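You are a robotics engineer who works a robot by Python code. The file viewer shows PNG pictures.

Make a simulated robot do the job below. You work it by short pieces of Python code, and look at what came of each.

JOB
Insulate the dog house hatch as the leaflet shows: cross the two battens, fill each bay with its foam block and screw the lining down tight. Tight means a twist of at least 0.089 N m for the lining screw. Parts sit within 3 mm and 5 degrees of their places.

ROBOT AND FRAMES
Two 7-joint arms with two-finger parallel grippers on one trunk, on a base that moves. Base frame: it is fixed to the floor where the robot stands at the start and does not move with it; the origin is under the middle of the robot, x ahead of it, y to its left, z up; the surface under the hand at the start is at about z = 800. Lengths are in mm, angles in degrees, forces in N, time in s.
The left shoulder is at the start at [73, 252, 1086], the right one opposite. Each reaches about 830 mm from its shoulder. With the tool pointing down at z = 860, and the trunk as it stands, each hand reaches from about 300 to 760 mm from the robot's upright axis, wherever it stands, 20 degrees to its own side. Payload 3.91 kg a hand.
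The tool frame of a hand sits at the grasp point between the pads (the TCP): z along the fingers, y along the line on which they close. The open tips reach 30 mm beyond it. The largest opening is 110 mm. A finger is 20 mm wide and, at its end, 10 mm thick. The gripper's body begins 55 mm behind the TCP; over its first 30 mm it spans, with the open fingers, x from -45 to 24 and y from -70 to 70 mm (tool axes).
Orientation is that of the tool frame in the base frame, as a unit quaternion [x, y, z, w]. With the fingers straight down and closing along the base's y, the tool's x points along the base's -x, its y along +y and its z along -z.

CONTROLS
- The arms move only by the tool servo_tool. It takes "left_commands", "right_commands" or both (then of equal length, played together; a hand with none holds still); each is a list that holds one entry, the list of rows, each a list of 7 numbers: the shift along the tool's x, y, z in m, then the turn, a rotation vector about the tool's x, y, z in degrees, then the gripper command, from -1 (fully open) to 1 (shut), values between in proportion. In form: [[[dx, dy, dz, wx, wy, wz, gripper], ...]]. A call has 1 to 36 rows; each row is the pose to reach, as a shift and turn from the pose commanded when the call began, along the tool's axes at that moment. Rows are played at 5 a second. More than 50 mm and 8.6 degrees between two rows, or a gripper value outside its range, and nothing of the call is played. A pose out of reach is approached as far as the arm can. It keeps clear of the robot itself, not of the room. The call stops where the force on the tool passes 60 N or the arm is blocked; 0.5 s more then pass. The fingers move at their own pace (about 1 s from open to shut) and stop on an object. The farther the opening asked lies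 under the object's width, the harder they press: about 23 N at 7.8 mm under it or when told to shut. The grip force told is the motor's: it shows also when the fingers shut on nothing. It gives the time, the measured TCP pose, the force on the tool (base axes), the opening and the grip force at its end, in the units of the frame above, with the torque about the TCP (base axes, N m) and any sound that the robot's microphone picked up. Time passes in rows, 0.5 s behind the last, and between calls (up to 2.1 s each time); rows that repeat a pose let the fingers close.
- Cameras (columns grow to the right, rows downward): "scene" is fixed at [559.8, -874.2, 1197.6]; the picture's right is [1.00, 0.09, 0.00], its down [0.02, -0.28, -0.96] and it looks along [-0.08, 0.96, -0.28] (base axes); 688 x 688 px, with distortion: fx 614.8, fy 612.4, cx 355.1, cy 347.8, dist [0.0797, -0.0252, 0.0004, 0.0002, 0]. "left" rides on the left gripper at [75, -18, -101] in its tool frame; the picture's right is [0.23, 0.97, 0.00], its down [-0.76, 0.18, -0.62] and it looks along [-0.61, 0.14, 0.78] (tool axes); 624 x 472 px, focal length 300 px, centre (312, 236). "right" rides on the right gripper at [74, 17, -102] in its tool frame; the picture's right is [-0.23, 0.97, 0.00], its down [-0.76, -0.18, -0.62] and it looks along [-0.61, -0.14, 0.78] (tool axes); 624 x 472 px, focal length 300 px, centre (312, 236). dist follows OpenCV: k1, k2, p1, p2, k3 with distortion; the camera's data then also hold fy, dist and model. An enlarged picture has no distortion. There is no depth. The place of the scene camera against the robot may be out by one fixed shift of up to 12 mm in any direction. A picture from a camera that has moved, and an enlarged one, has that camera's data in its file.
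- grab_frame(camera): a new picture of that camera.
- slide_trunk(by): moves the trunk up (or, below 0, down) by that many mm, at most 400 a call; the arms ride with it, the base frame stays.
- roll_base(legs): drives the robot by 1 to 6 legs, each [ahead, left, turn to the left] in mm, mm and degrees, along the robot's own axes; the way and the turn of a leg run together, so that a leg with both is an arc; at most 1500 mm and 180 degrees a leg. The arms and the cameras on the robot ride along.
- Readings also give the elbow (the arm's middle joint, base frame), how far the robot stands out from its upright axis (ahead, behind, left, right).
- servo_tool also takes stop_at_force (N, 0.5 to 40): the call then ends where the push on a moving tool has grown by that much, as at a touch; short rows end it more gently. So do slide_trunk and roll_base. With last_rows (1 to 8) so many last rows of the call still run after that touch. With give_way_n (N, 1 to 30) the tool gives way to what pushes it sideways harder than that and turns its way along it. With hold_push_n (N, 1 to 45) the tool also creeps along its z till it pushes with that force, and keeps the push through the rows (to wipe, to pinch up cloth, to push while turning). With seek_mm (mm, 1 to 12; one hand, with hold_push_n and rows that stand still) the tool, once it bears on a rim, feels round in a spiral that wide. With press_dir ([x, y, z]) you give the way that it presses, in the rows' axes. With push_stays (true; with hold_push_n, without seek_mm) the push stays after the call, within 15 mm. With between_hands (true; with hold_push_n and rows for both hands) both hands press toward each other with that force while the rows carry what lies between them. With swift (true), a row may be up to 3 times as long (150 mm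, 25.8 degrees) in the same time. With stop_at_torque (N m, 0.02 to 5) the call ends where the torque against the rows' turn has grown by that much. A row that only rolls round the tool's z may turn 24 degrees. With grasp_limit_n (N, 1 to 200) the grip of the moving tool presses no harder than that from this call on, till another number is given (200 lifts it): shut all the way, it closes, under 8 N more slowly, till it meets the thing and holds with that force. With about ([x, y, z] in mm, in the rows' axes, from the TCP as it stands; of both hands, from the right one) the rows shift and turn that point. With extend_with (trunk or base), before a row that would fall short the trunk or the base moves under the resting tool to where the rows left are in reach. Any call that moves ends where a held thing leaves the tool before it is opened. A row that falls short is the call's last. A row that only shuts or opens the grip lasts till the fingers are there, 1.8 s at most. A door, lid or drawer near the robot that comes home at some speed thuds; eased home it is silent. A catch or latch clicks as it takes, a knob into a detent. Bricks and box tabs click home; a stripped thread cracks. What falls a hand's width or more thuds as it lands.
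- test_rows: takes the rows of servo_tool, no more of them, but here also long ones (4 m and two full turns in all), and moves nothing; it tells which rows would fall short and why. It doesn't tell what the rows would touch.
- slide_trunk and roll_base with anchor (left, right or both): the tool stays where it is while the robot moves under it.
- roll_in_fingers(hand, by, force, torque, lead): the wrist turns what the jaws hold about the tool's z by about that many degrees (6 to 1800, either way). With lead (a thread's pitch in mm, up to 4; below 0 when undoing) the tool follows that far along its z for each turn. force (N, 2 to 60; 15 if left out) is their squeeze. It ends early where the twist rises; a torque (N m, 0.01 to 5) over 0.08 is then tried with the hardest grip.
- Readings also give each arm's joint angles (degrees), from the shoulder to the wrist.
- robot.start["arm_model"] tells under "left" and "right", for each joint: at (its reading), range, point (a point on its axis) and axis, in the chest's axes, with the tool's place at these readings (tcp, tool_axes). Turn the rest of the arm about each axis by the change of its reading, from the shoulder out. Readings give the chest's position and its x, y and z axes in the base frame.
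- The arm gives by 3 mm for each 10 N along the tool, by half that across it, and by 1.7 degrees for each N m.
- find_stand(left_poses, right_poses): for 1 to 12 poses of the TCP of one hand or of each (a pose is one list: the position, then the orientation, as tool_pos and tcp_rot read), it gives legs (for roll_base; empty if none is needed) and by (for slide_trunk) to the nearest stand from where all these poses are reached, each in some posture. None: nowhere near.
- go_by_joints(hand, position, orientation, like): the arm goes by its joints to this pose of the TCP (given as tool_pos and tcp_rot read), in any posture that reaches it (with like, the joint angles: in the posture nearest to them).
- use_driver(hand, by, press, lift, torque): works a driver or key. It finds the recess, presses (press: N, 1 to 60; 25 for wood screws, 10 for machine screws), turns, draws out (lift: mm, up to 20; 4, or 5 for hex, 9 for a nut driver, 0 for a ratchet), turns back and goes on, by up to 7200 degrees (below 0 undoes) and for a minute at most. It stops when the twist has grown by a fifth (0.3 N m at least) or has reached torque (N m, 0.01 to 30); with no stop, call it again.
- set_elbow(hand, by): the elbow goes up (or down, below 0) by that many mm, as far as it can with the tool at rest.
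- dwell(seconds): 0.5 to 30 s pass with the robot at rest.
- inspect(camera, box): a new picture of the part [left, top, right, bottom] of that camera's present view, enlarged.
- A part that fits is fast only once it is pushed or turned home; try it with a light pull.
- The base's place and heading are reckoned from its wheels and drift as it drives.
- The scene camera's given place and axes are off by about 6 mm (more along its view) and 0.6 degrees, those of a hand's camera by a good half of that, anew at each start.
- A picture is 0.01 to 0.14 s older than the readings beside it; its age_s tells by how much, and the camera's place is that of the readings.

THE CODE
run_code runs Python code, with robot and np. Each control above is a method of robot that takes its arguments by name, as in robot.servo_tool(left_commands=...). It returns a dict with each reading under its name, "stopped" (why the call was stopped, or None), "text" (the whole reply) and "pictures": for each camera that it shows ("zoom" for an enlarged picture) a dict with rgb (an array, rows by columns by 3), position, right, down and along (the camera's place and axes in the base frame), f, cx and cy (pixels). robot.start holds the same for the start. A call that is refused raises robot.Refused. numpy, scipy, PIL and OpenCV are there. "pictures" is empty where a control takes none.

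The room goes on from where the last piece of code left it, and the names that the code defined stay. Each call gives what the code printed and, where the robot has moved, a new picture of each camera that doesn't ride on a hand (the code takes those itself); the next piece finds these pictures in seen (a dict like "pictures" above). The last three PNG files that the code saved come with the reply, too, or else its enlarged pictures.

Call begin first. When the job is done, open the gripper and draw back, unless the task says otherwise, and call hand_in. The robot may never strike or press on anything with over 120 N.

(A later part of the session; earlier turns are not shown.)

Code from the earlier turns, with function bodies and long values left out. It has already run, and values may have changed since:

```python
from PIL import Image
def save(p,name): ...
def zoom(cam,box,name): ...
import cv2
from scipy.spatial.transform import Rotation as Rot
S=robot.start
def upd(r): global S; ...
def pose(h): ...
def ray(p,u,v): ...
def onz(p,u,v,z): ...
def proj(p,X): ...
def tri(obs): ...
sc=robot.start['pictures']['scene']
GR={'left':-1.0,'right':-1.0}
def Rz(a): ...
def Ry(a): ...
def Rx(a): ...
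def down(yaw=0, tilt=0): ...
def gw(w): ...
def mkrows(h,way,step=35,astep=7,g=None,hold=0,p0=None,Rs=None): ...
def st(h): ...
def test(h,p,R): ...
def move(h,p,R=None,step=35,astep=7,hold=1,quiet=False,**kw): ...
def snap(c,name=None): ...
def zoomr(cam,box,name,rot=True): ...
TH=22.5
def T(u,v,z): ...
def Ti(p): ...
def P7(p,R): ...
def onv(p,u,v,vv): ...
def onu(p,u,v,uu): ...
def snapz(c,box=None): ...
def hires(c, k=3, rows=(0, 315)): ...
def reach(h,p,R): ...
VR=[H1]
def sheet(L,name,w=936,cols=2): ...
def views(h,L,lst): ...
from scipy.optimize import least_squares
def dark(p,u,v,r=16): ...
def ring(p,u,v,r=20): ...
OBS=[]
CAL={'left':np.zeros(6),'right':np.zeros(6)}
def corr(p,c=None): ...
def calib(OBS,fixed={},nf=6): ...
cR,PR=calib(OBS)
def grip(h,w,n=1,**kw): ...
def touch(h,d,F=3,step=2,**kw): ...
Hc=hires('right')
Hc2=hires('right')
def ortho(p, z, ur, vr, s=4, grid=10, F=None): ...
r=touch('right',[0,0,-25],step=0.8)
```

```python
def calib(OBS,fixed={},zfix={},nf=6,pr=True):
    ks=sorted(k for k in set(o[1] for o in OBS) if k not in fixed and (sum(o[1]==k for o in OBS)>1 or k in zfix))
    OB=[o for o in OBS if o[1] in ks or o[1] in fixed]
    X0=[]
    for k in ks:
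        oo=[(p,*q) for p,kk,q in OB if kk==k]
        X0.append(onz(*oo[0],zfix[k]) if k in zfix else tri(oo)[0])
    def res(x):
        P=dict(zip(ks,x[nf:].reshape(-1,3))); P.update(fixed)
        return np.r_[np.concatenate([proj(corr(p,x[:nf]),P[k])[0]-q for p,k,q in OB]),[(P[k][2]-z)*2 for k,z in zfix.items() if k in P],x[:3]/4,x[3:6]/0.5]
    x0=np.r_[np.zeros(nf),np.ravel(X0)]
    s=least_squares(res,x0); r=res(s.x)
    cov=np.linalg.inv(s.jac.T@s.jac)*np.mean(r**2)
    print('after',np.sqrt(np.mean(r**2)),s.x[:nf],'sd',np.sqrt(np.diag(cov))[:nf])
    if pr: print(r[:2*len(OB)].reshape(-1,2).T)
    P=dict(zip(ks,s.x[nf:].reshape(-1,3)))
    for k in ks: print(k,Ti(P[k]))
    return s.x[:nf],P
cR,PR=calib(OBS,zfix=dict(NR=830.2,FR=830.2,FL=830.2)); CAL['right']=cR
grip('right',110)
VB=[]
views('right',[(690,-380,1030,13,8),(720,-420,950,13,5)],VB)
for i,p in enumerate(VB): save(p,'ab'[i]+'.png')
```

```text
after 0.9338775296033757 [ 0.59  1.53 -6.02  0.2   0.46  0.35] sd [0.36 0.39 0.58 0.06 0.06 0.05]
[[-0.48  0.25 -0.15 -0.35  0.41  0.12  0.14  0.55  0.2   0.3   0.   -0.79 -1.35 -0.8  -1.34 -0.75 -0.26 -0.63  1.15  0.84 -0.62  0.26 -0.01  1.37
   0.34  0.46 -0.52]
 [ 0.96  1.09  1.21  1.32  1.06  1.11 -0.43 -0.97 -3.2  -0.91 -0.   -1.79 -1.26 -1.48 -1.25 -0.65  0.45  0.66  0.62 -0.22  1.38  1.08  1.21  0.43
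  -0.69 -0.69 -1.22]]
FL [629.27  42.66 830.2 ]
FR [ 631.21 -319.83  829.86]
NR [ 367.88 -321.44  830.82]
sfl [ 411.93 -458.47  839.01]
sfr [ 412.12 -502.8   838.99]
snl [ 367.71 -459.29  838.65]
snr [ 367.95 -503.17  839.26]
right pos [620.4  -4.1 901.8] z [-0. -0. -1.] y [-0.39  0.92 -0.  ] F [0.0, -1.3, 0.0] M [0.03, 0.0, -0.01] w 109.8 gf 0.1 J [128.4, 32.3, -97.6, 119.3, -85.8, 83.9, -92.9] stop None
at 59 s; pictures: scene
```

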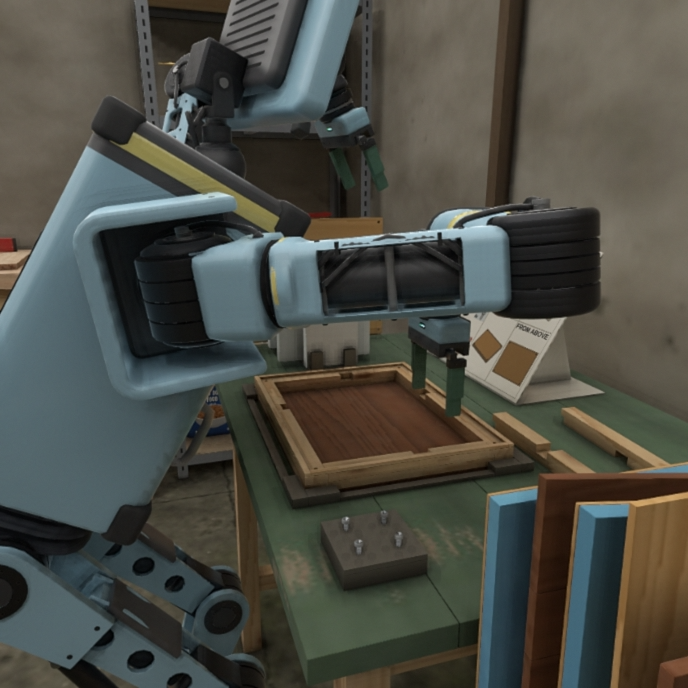

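```python
VB=[]
views('right',VB,[(690,-380,1050,13,8),(740,-420,930,13,8)])
for i,p in enumerate(VB): save(p,'ab'[i]+'.png')
```

```text
right pos [ 781.6  -90.  1049.9] z [-0.12 -0.08 -0.99] y [-0.58  0.82  0.  ] F [0.1, -0.1, 0.8] M [0.03, 0.01, -0.02] w 109.8 gf 0.1 J [141.4, 39.7, -94.1, 86.5, -69.8, 106.5, -143.1] stop None
right pos [ 845.5 -101.3  928.9] z [-0.12 -0.08 -0.99] y [-0.58  0.82  0.  ] F [0.2, 0.7, 0.3] M [-0.03, 0.0, -0.03] w 109.8 gf 0.1 J [129.8, 38.9, -98.7, 76.6, -79.1, 95.9, -154.5] stop None
at 62 s; pictures: scene, a.png, b.png
```

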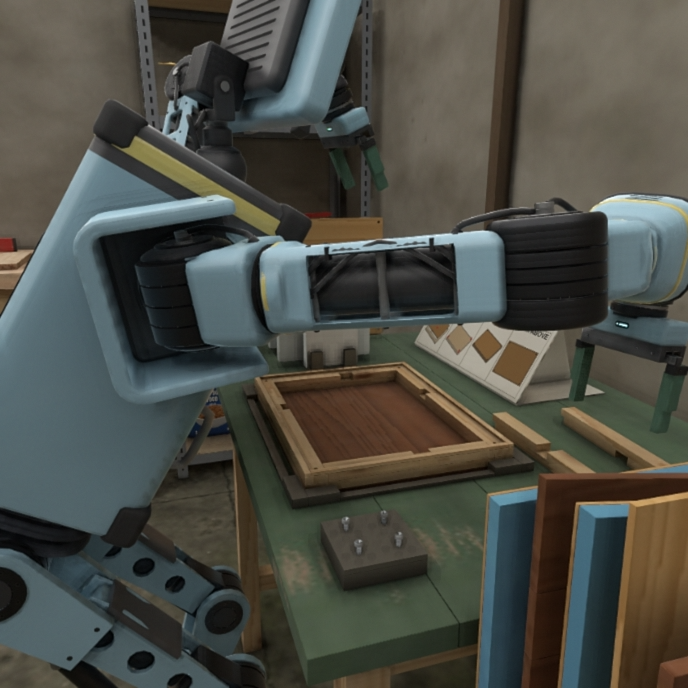

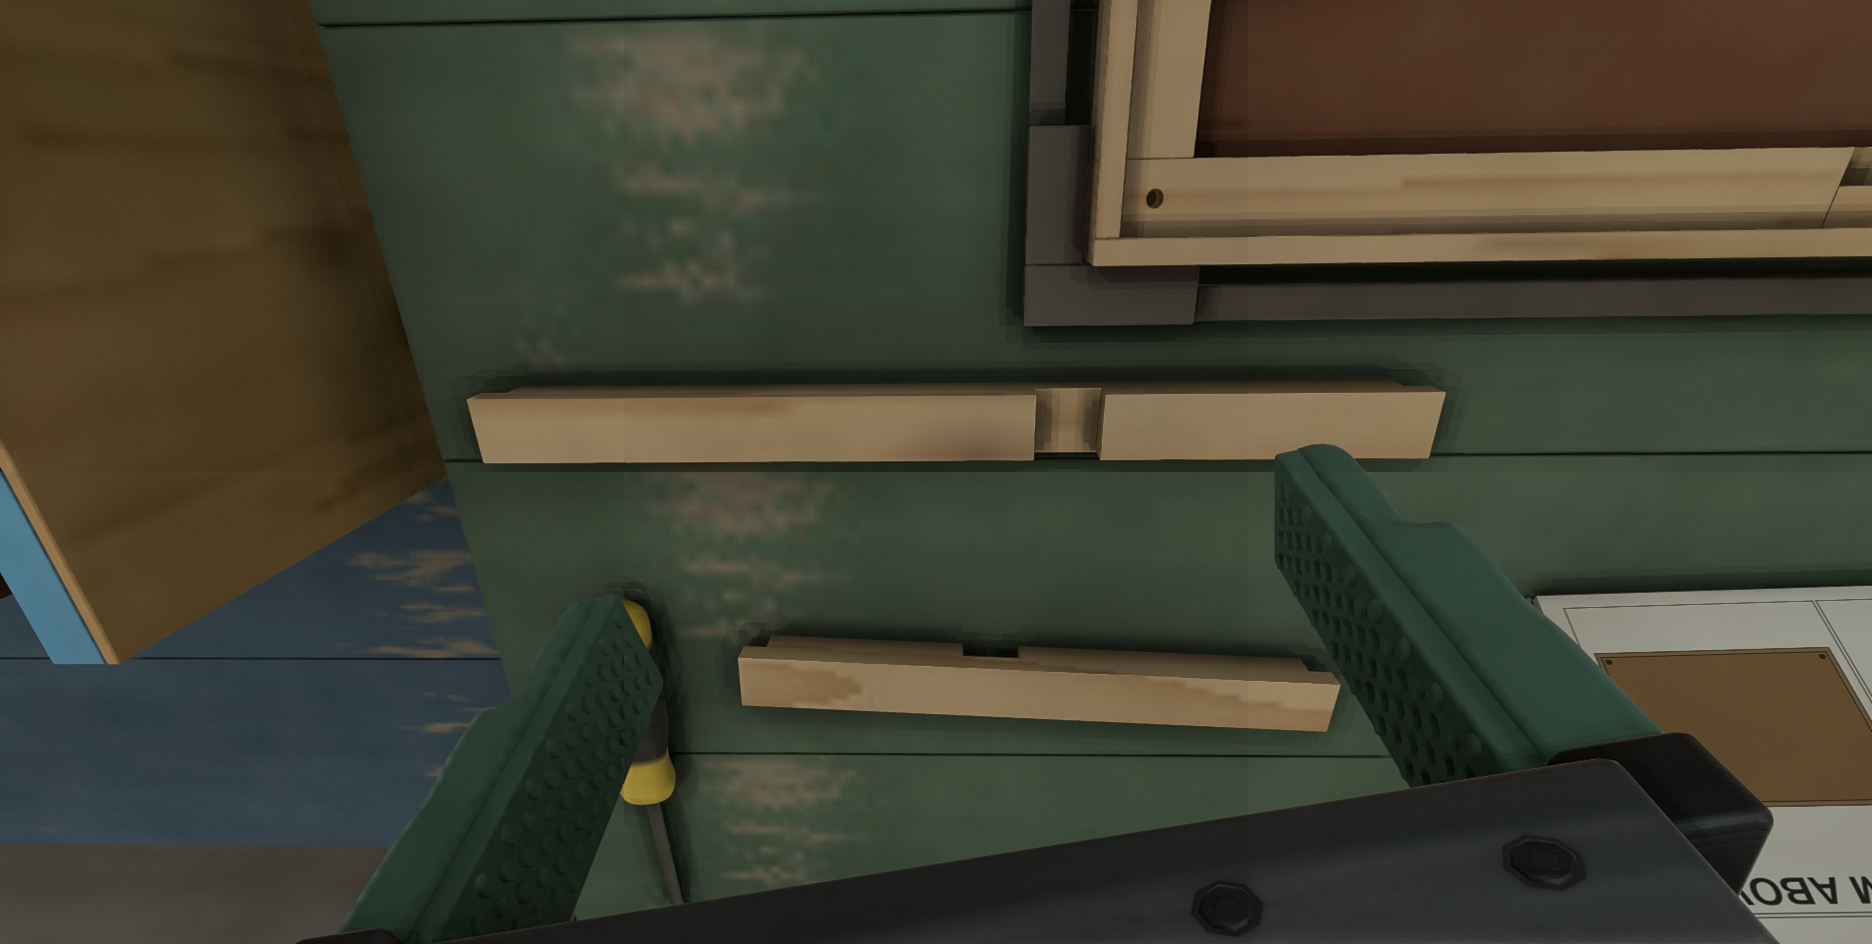

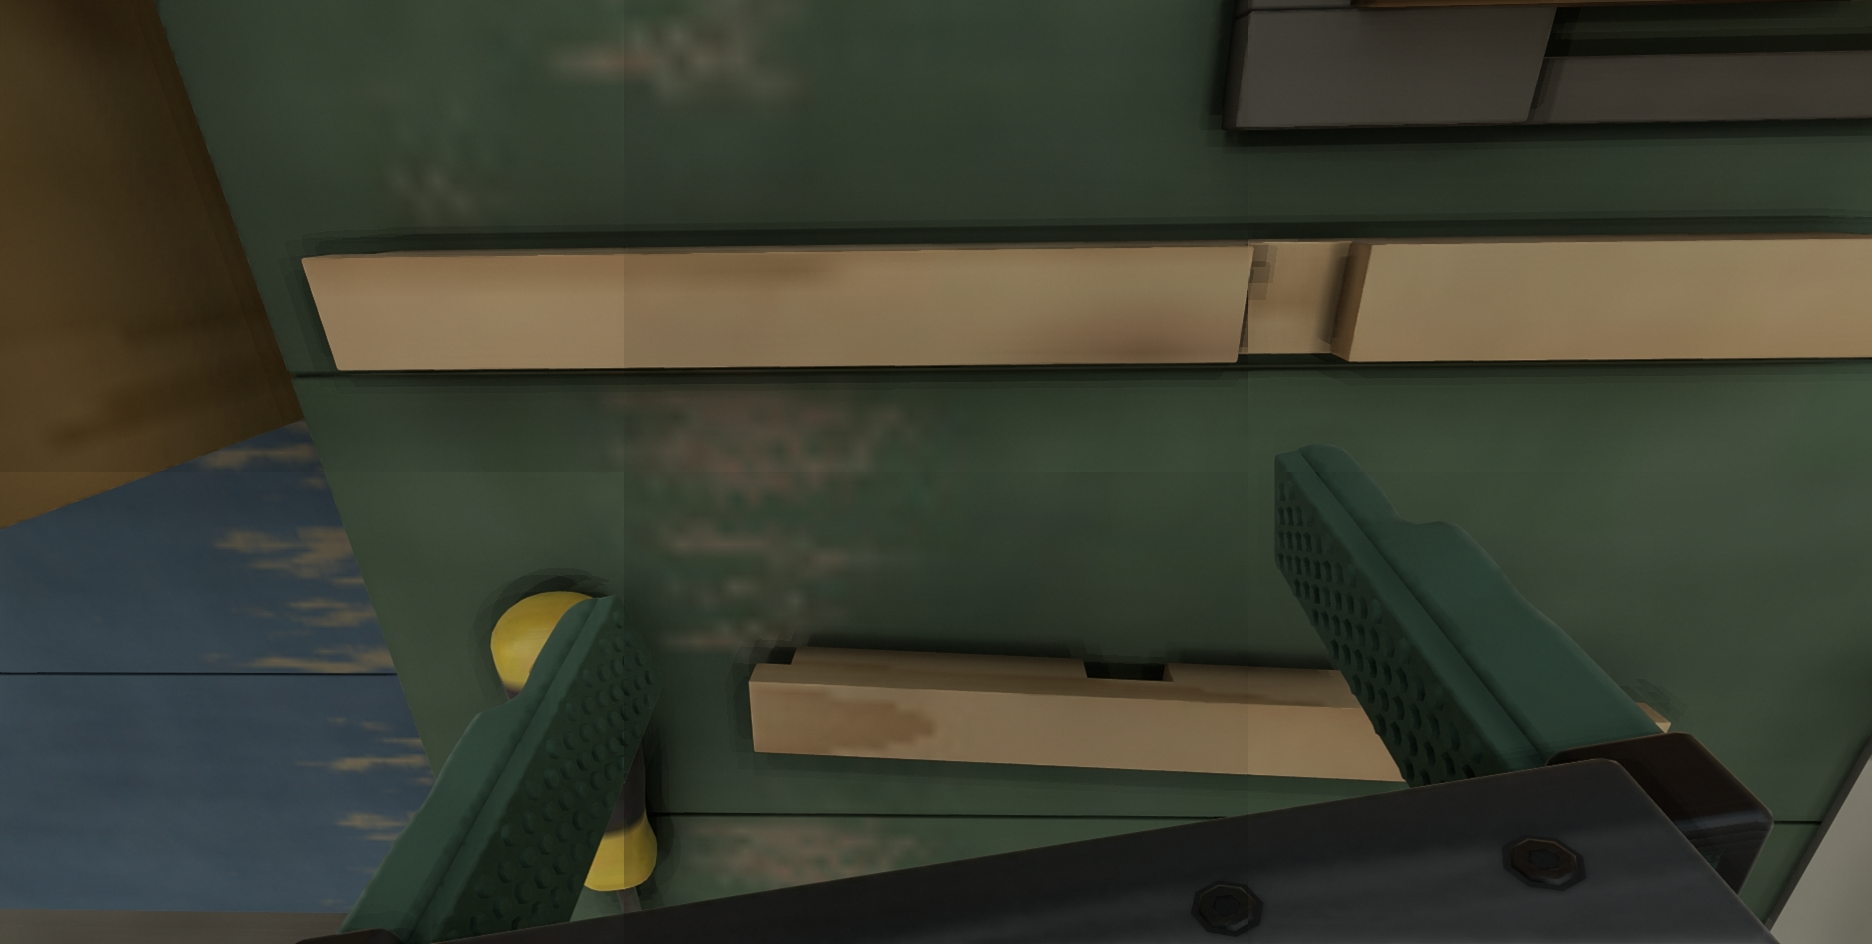

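```python
a,b=corr(VB[0]),corr(VB[1]); v0=corr(VR[0])
for nm,o in dict(Lr_near=[(a,467,399),(b,302,259),(v0,309,755)],Lr_far=[(a,484,463),(b,339,370),(v0,322,789)],Ln1=[(a,1034,460),(b,1238,362),(v0,688,791)],Ln2=[(a,1100,460),(b,1352,361),(v0,732,791)],Ll=[(a,1429,458),(v0,946,793)],Sr_n=[(a,738,658),(b,749,682)],Sr_f=[(a,742,705),(b,755,751)],Sl=[(a,1340,686),(b,1670,724)]).items():
    X,e=tri(o); print(nm,Ti(X),e)
z=824.5
for nm,(u,v) in dict(Lrn=(467,399),Lrf=(484,463),Lln=(1445.5,391.5),Llf=(1429,458),n1n=(1035.5,395),n1f=(1034,460),n2n=(1105,394),n2f=(1100,460),Srn=(738,658),Srf=(742,705),Sln=(1340,686),Slf=(1326,731)).items():
    print(nm,Ti(onz(a,u,v,z)))
print('short notch bottom',Ti(onz(a,963,643,800.2)),Ti(onz(a,1021,646,800.2)),Ti(onz(a,770,635,800.2)),Ti(onz(a,1301,658,800.2)))
print('hole FR',Ti(onz(a,*dark(VB[0],1155,198),830.2)))
print('board',Ti(tri([(a,118,663),(corr(VR[6]),(1004-936)*2,(942-472)*2)])[0]))
# hatch frame
FLh,FRh,NRh=PR['FL'],PR['FR'],PR['NR']
ang=np.degrees(np.arctan2(*(FLh-FRh)[[1,0]]))-90; ang2=np.degrees(np.arctan2(*(FRh-NRh)[[1,0]]))
print(ang,ang2,np.linalg.norm(FLh-FRh),np.linalg.norm(FRh-NRh))
HA=(ang*1.4+ang2)/2.4; HC=(FLh+NRh)/2; HC[2]=0
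def Hh(u,v,z): return HC+Rz(HA)@np.array([u,v,z],float)
def Hi(p): return Rz(-HA)@(np.array(p,float)-HC)
print(HA,HC,Hi(FLh),Hi(FRh),Hi(NRh))
Image.fromarray(ortho(VR[0],830.2,(-150,160),(-210,210),s=4,F=Hh)).save('a.png')
```

```text
Lr_near [ 695.41 -567.85  822.48] [0.44, 1.02, 0.83]
Lr_far [ 719.51 -568.38  822.04] [0.38, 1.45, 1.6]
Ln1 [ 717.15 -353.11  824.81] [0.6, 1.9, 1.49]
Ln2 [ 716.87 -327.89  825.16] [1.04, 2.24, 1.69]
Ll [ 716.24 -206.93  823.37] [0.51, 0.51]
Sr_n [ 770.62 -458.51  886.29] [0.68, 0.68]
Sr_f [ 808.95 -468.79  853.41] [0.91, 0.91]
Sl [ 811.4  -220.96  828.78] [0.33, 0.33]
Lrn [ 694.57 -566.8   824.5 ]
Lrf [ 718.56 -566.69  824.5 ]
Lln [ 692.55 -207.47  824.5 ]
Llf [ 716.34 -207.07  824.5 ]
n1n [ 693.5  -354.23  824.5 ]
n1f [ 717.21 -353.7   824.5 ]
n2n [ 693.2  -328.99  824.5 ]
n2f [ 717.19 -328.83  824.5 ]
Srn [ 802.57 -477.22  824.5 ]
Srf [ 826.02 -478.26  824.5 ]
Sln [ 813.36 -219.02  824.5 ]
Slf [ 835.95 -220.27  824.5 ]
short notch bottom [ 806.35 -380.35  800.2 ] [ 807.61 -354.09  800.2 ] [ 803.13 -468.18  800.2 ] [ 812.42 -228.14  800.2 ]
hole FR [ 631.21 -318.92  830.2 ]
board [ 882.31 -948.43  684.47]
22.806591356134007 22.850633795871218 362.4968019057529 263.33287150055224
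22.82494237269118 [513.97  62.02   0.  ] [131.72 181.31 830.2 ] [ 131.61 -181.19  829.86] [-131.72 -181.31  830.82]
at 62 s; pictures: a.png
```

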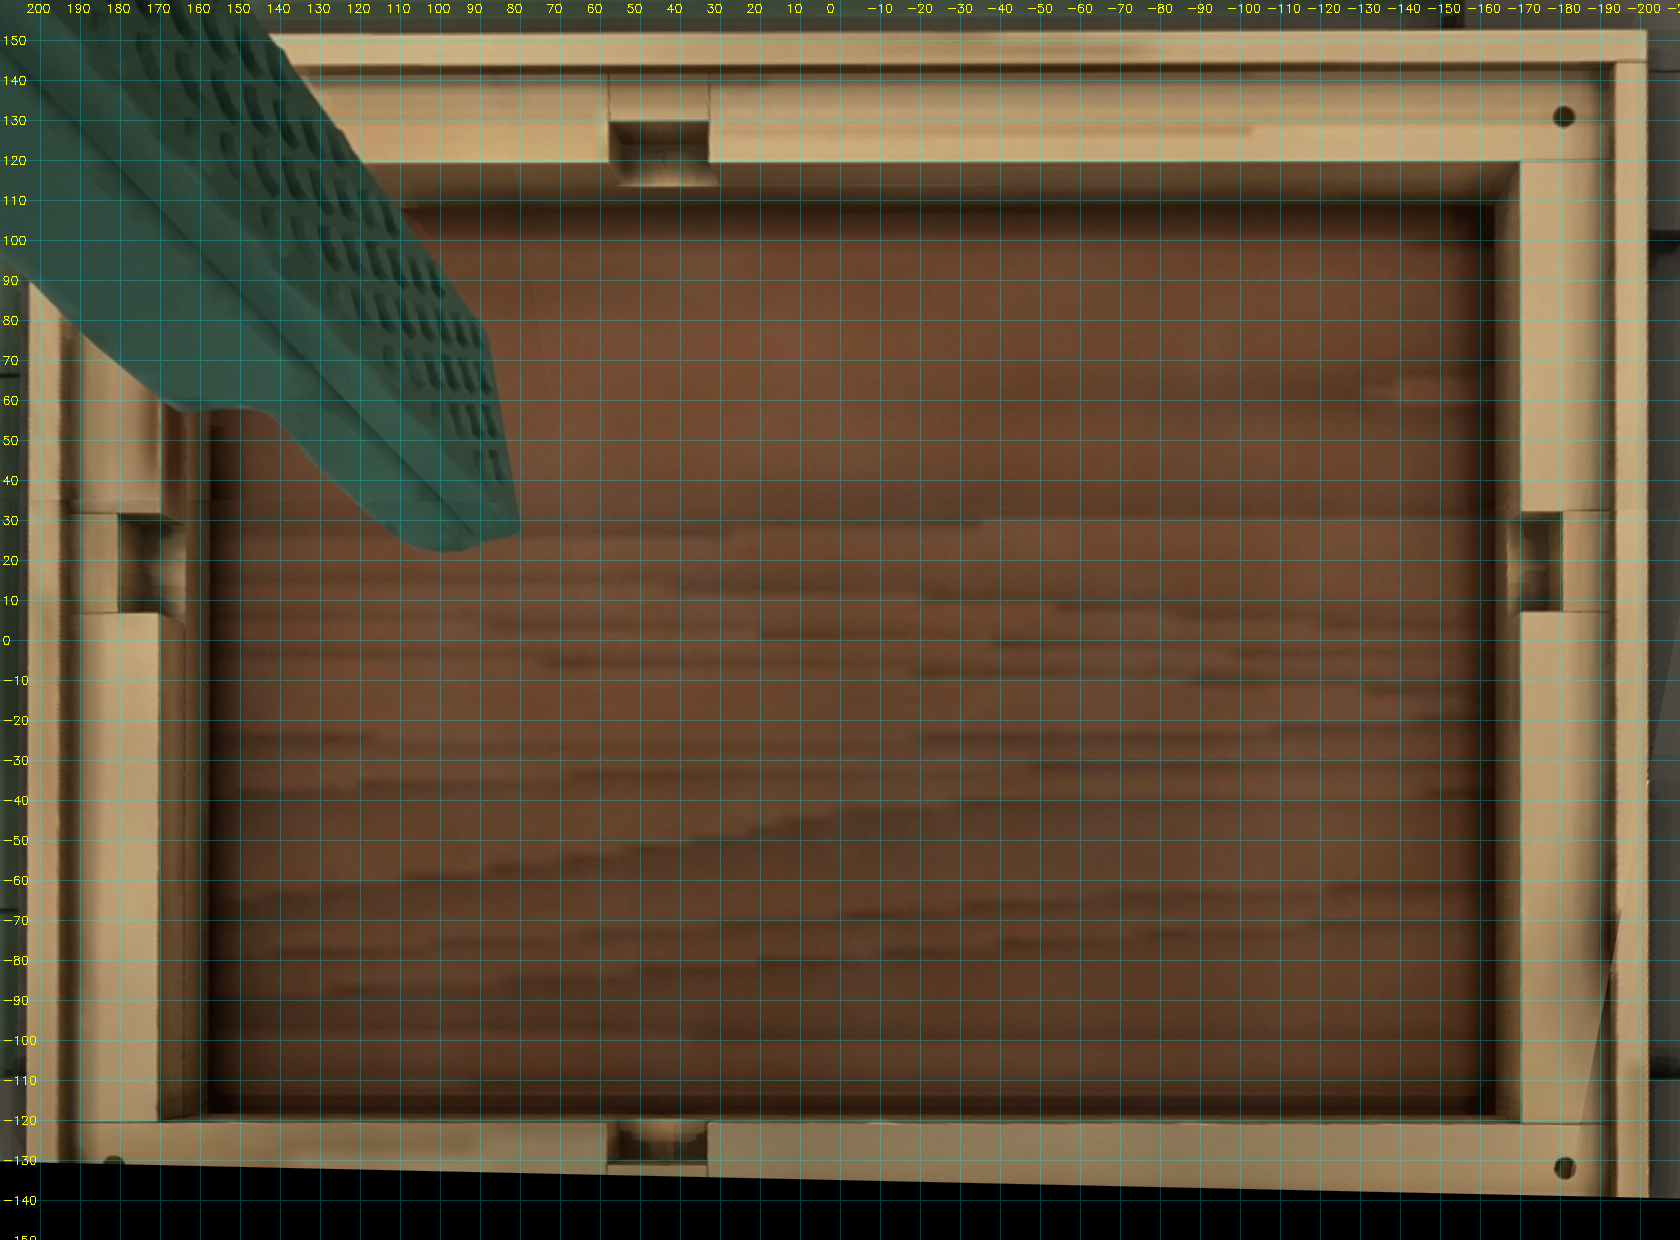

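```python
VL=[]
views('left',VL,[(500,-60,1130,-13,8),(560,-40,1010,-13,10),(480,40,1050,-55,0),(540,90,1050,-100,0),(500,-80,1020,40,0),(480,-100,1000,85,0)])
sheet(VL,'a.png')
```

```text
(500, -60, 1130, -13, 8) left hand would fall short: row 4, 5 (row 4: joint 2 at its end (1 is at the shoulder); short by 14.0 mm and 4.0 degrees; another posture of the arm reaches the last pose; with extend_with the robot looks for a place from which the rows are in reach)
(560, -40, 1010, -13, 10) left hand would fall short: row 5 (row 5: joint 2 at its end (1 is at the shoulder); short by 34.0 mm and 6.0 degrees; another posture of the arm reaches the last pose; with extend_with the robot looks for a place from which the rows are in reach)
left pos [ 428.8  220.2 1046.6] z [-0.  0. -1.] y [ 0.54  0.84 -0.  ] F [0.0, 0.1, -0.2] M [0.03, -0.02, -0.02] w 110.1 gf 0.1 J [-4.5, 135.0, 63.1, 133.6, 127.5, -77.7, 19.1] stop None
left pos [ 462.6  290.9 1052.4] z [ 0. -0. -1.] y [0.98 0.21 0.  ] F [0.0, -0.3, -0.9] M [0.0, -0.01, -0.01] w 110.1 gf 0.1 J [-13.6, 127.5, 66.5, 124.1, 119.9, -87.5, -36.0] stop None
(500, -80, 1020, 40, 0) left hand would fall short: row 14, 15, 16, 17 (row 14: joint 2 at its end (1 is at the shoulder); short by 12.0 mm and 8.0 degrees; another posture of the arm reaches the last pose; with extend_with the robot looks for a place from which the rows are in reach)
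(480, -100, 1000, 85, 0) left hand would fall short: row 15, 16, 17, 18, 19, 20, 21 (row 15: joint 2 at its end (1 is at the shoulder); short by 7.0 mm and 5.0 degrees; another posture of the arm reaches the last pose; with extend_with the robot looks for a place from which the rows are in reach)
at 67 s; pictures: scene, a.png
```

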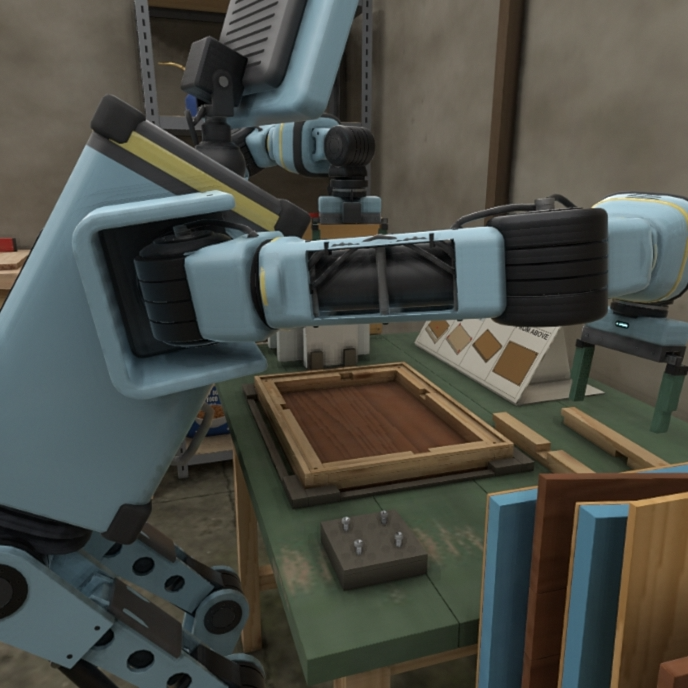

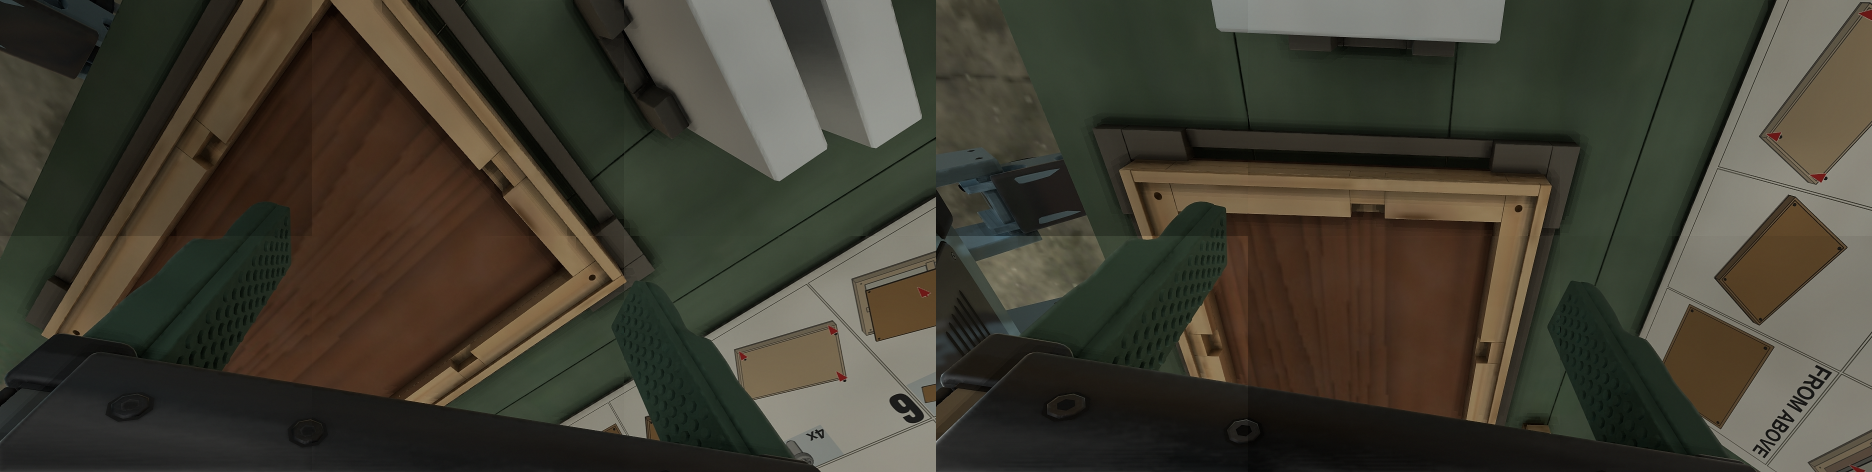

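```python
AM=robot.start['arm_model']
def chest():
    return np.array(S['chest position'],float), np.array(S['chest axes'],float).T
def fk(h,q,ch=None,pts=False):
    m=AM[h]; R=np.eye(3); t=np.zeros(3); P=[]
    for i in range(7):
        a=np.array(m['axis'][i]); a=a/np.linalg.norm(a); p=np.array(m['point'][i])
        P.append(R@p+t)
        Ri=Rot.from_rotvec(a*np.radians(q[i]-m['at'][i])).as_matrix()
        t=R@(p-Ri@p)+t; R=R@Ri
    c,C=ch or chest()
    pos=c+C@(R@np.array(m['tcp'])+t); RR=C@R@np.array(m['tool_axes']).T
    if pts: return pos,RR,np.array([c+C@p for p in P])
    return pos,RR
for h in ('left','right'):
    p,R,P=fk(h,S[h+'_joint angles'],pts=True); print(p-pose(h)[0],np.degrees(Rot.from_matrix(R.T@pose(h)[1]).as_rotvec()),P[3]-S[h+'_elbow'])
def ik(h,p,R,n=30,ch=None,seed=0,q0=None):
    rng=np.random.default_rng(seed); rg=np.array(AM[h]['range']); out=[]
    mid=rg.mean(1); half=(rg[:,1]-rg[:,0])/2
    for k in range(n):
        qs=np.clip(np.array(q0,float),rg[:,0]+1,rg[:,1]-1) if (q0 is not None and k==0) else rng.uniform(rg[:,0]+5,rg[:,1]-5)
        def res(q):
            pp,RR=fk(h,q,ch); return np.r_[pp-p,200*Rot.from_matrix(RR.T@R).as_rotvec(),0.5*((q-mid)/half)**3]
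        s=least_squares(res,qs,bounds=(rg[:,0],rg[:,1]),max_nfev=60)
        if np.linalg.norm(s.fun[:6])<1.5 and not any(np.abs(s.x-o).max()<25 for o in out): out.append(s.x)
    return out
def showik(h,p,R,n=20,ch=None):
    L=ik(h,p,R,n,ch); rg=np.array(AM[h]['range'])
    for q in L:
        P=fk(h,q,ch,True)[2]
        print(np.round(q),'margin %.0f'%np.minimum(q-rg[:,0],rg[:,1]-q).min(),'elbow',np.round(Hi(P[3])),'wrist',np.round(Hi(P[5])))
    return L
print(Hi(S['chest position']))
L=showik('left',T(540,60,1050),down(TH-40))
```

```text
[ 0.79 -0.17  0.5 ] [-0.05 -0.05  0.06] [-0.6   1.72 -1.19]
[ 0.95 -0.17  0.93] [-0.05 -0.03  0.04] [ 0.39 -0.04  2.37]
[-289.92   -4.51 1098.8 ]
[ -18.  132.   71.  124.  -60.   86. -151.] margin 15 elbow [ -90.  478. 1244.] wrist [  43.  199. 1240.]
[ 139.   49.  -82.  124.  -67.  101. -144.] margin 14 elbow [ -54.  484. 1169.] wrist [  43.  199. 1240.]
[ 141.   50.  -84.  124.  113. -100.   36.] margin 15 elbow [ -56.  484. 1174.] wrist [  43.  199. 1240.]
[ -9. 135.  60. 124. 124. -80.  25.] margin 12 elbow [-107.  467. 1275.] wrist [  43.  199. 1240.]
at 67 s; pictures: none, as the robot has not moved
```

```python
views('left',VL,[(560,20,960,-120,0),(520,20,1000,-70,10),(500,60,1100,-13,5),(470,150,1130,-13,0),(520,130,1130,50,0),(560,100,1100,85,10)])
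sheet(VL[2:],'a.png')
```

```text
left pos [512.7 232.8 959.9] z [-0. -0. -1.] y [ 0.99 -0.13  0.  ] F [-0.3, -0.1, 0.5] M [0.01, 0.01, 0.02] w 110.1 gf 0.1 J [-27.1, 140.8, 65.0, 123.1, 109.3, -74.3, -45.2] stop None
left pos [471.8 218.2 999.4] z [-0.11  0.13 -0.98] y [0.74 0.68 0.  ] F [0.8, 0.3, -0.2] M [0.01, -0.01, -0.03] w 110.1 gf 0.2 J [-21.0, 144.6, 68.0, 126.0, 118.2, -84.5, 9.7] stop None
left pos [ 437.7  248.6 1101.5] z [-0.09 -0.01 -1.  ] y [-0.17  0.99  0.  ] F [0.4, 0.0, -0.6] M [0.0, -0.03, -0.03] w 110.1 gf 0.1 J [-2.3, 134.6, 64.1, 122.4, 135.1, -89.5, 52.4] stop None
left pos [ 377.9  315.6 1131.9] z [-0.01 -0.   -1.  ] y [-0.17  0.99 -0.  ] F [0.5, 0.6, 0.3] M [0.02, 0.03, -0.01] w 110.1 gf 0.1 J [6.1, 117.3, 63.7, 126.0, 132.2, -101.4, 46.7] stop None
left pos [ 431.1  319.7 1128.8] z [ 0.  0. -1.] y [-0.95  0.31 -0.  ] F [-0.1, 0.3, 0.6] M [-0.01, 0.0, -0.02] w 110.1 gf 0.0 J [8.5, 126.9, 52.9, 118.9, 131.4, -92.6, 102.5] stop None
left pos [ 479.5  306.4 1099.6] z [ 0.06 -0.17 -0.98] y [-0.95 -0.31 -0.  ] F [0.8, 1.1, -0.4] M [-0.04, 0.01, 0.0] w 110.1 gf 0.1 J [5.2, 131.2, 46.6, 114.8, 136.0, -79.1, 131.9] stop None
at 80 s; pictures: scene, a.png
```

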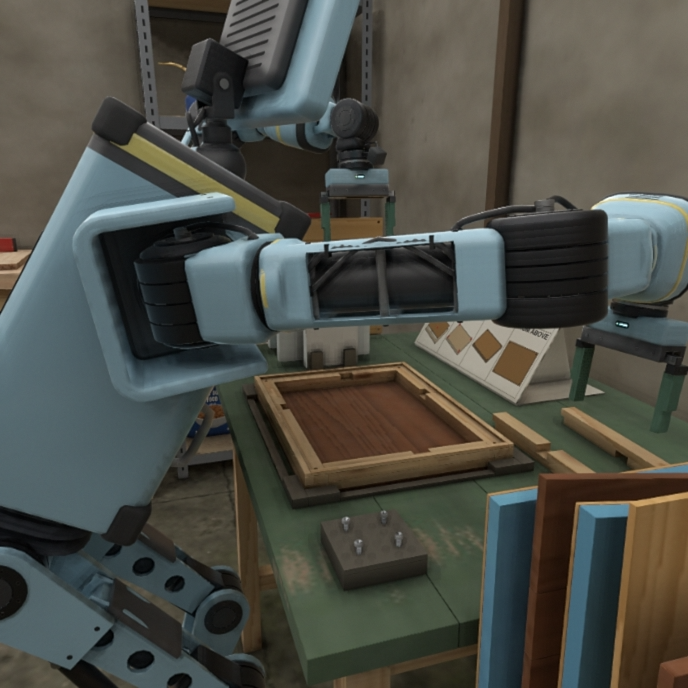

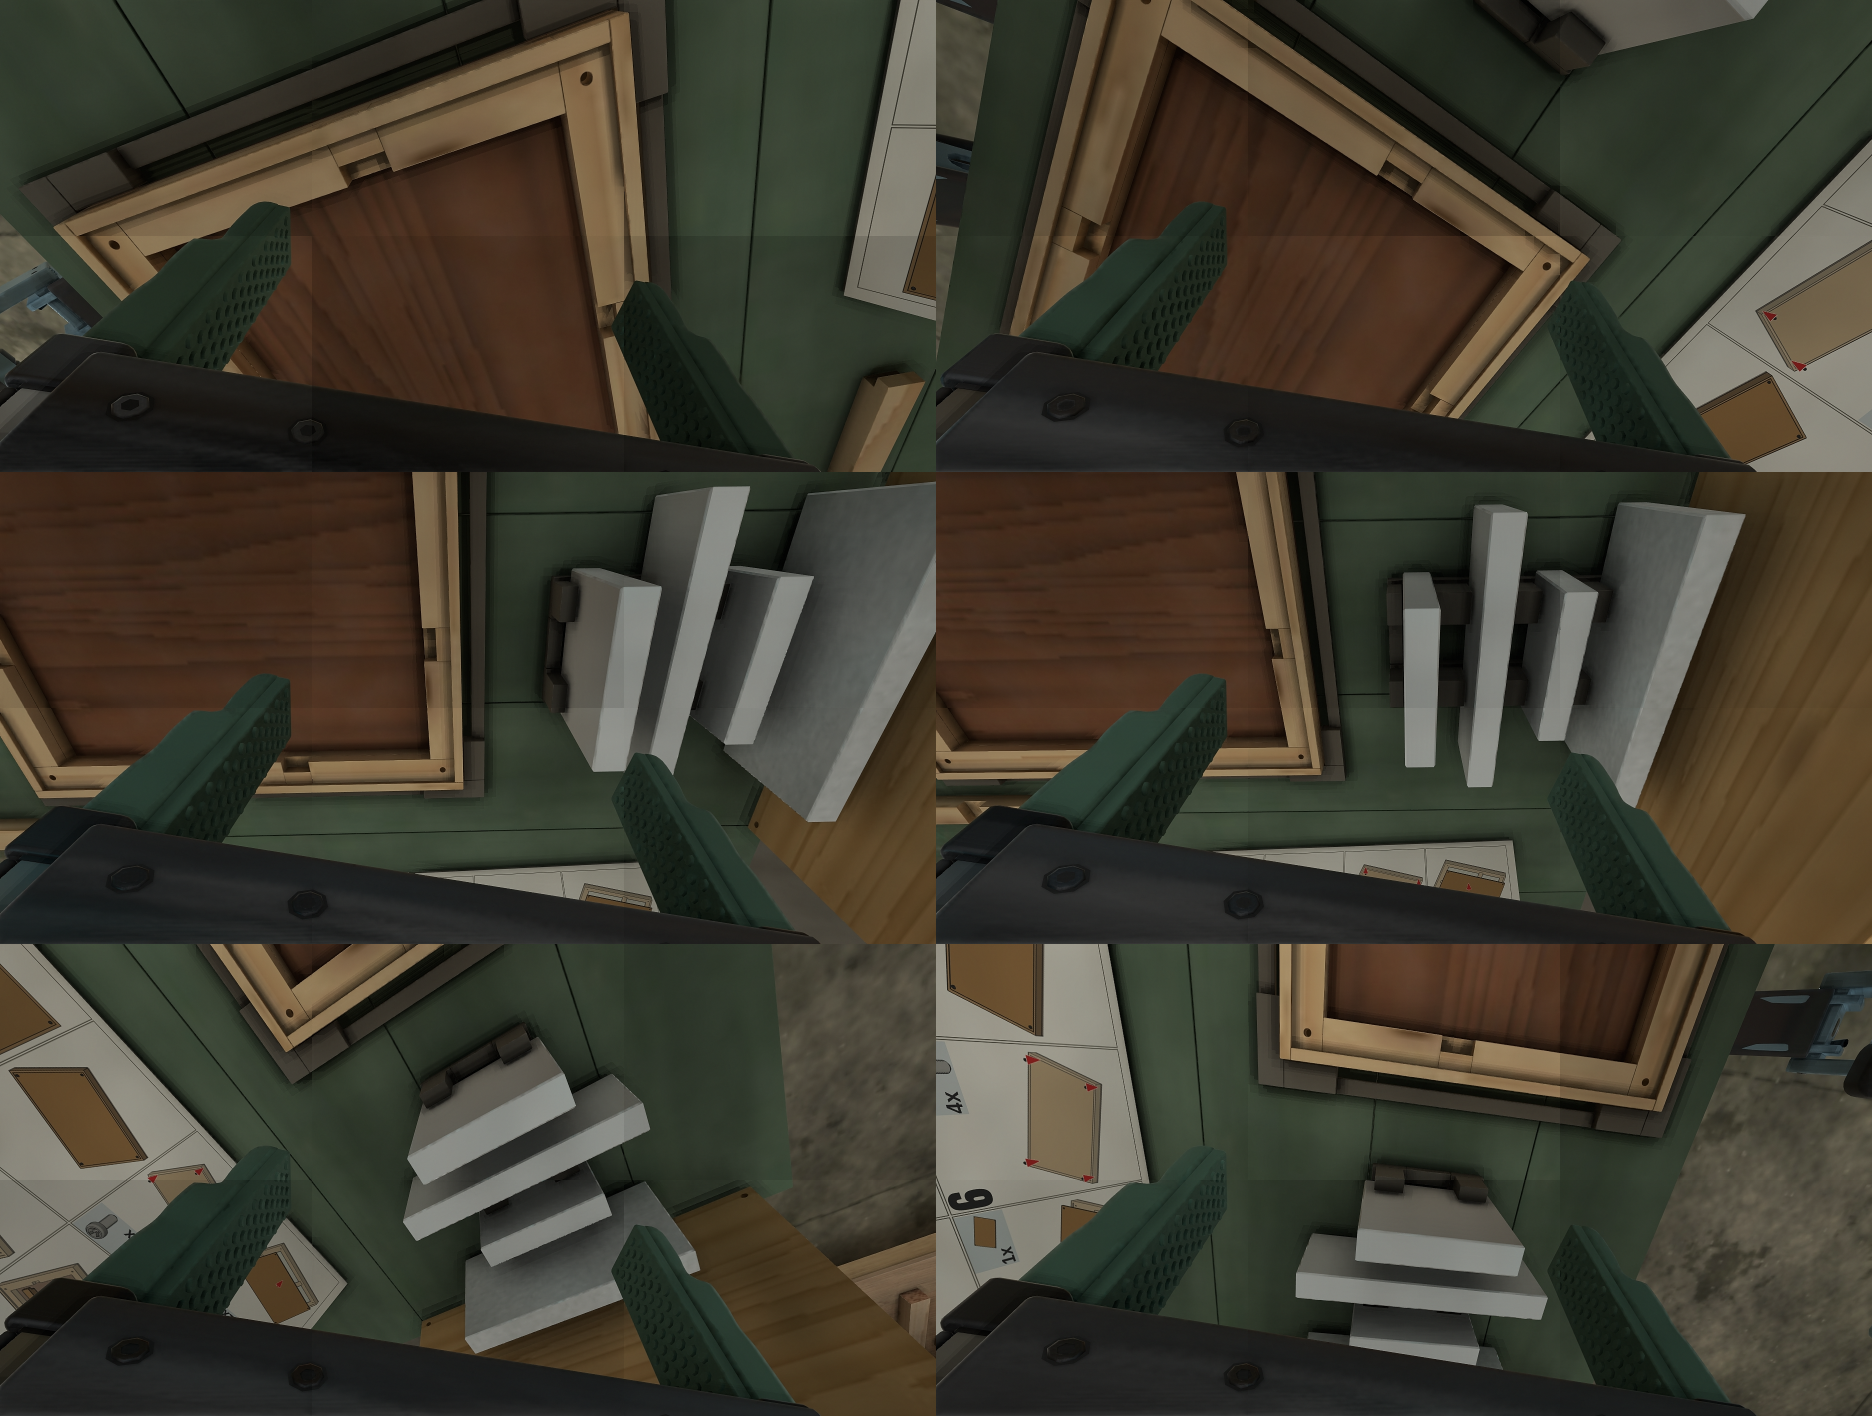

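```python
manL=[dict(FL=(1184,555)),dict(NL=(444,391),FL=(1165,417)),dict(FL=(1172,157),NL=(228,489)),dict(FL=(1222,532)),dict(FL=(885,595),FR=(105,611)),dict(FL=(729,569),FR=(24,577)),dict(FL=(579,137)),dict(FL=(742,176),NL=(1419,276))]
OBL=[]
for p,m in zip(VL,manL):
    for k,(u,v) in m.items(): OBL.append((p,k,dark(p,u,v)))
cL,PL=calib(OBL,zfix=dict(FL=830.2,FR=830.2,NL=830.2))
for k in PL: print(k,Hi(PL[k]))
CAL['left']=cL
save(VL[5],'a.png'); save(VL[6],'b.png'); save(VL[4],'c.png')
```

```text
after 1.2361260250756863 [-4.78  0.01 -2.66 -0.32 -0.02 -0.21] sd [0.86 0.7  1.05 0.1  0.15 0.16]
[[-2.73  1.23  0.46  0.88 -1.21  1.54 -3.14 -2.3   1.54  2.58 -0.96  1.6  -0.16]
 [-1.42 -0.11 -0.55 -0.22  0.45  1.08 -0.86  0.06 -0.13 -0.41  0.3   1.81 -0.49]]
FL [626.03  44.39 830.58]
FR [ 632.25 -315.35  830.36]
NL [363.67  39.21 829.81]
FL [128.49 183.05 830.58]
FR [ 132.67 -176.72  830.36]
NL [-133.89  179.36  829.81]
at 80 s; pictures: a.png, b.png, c.png
```

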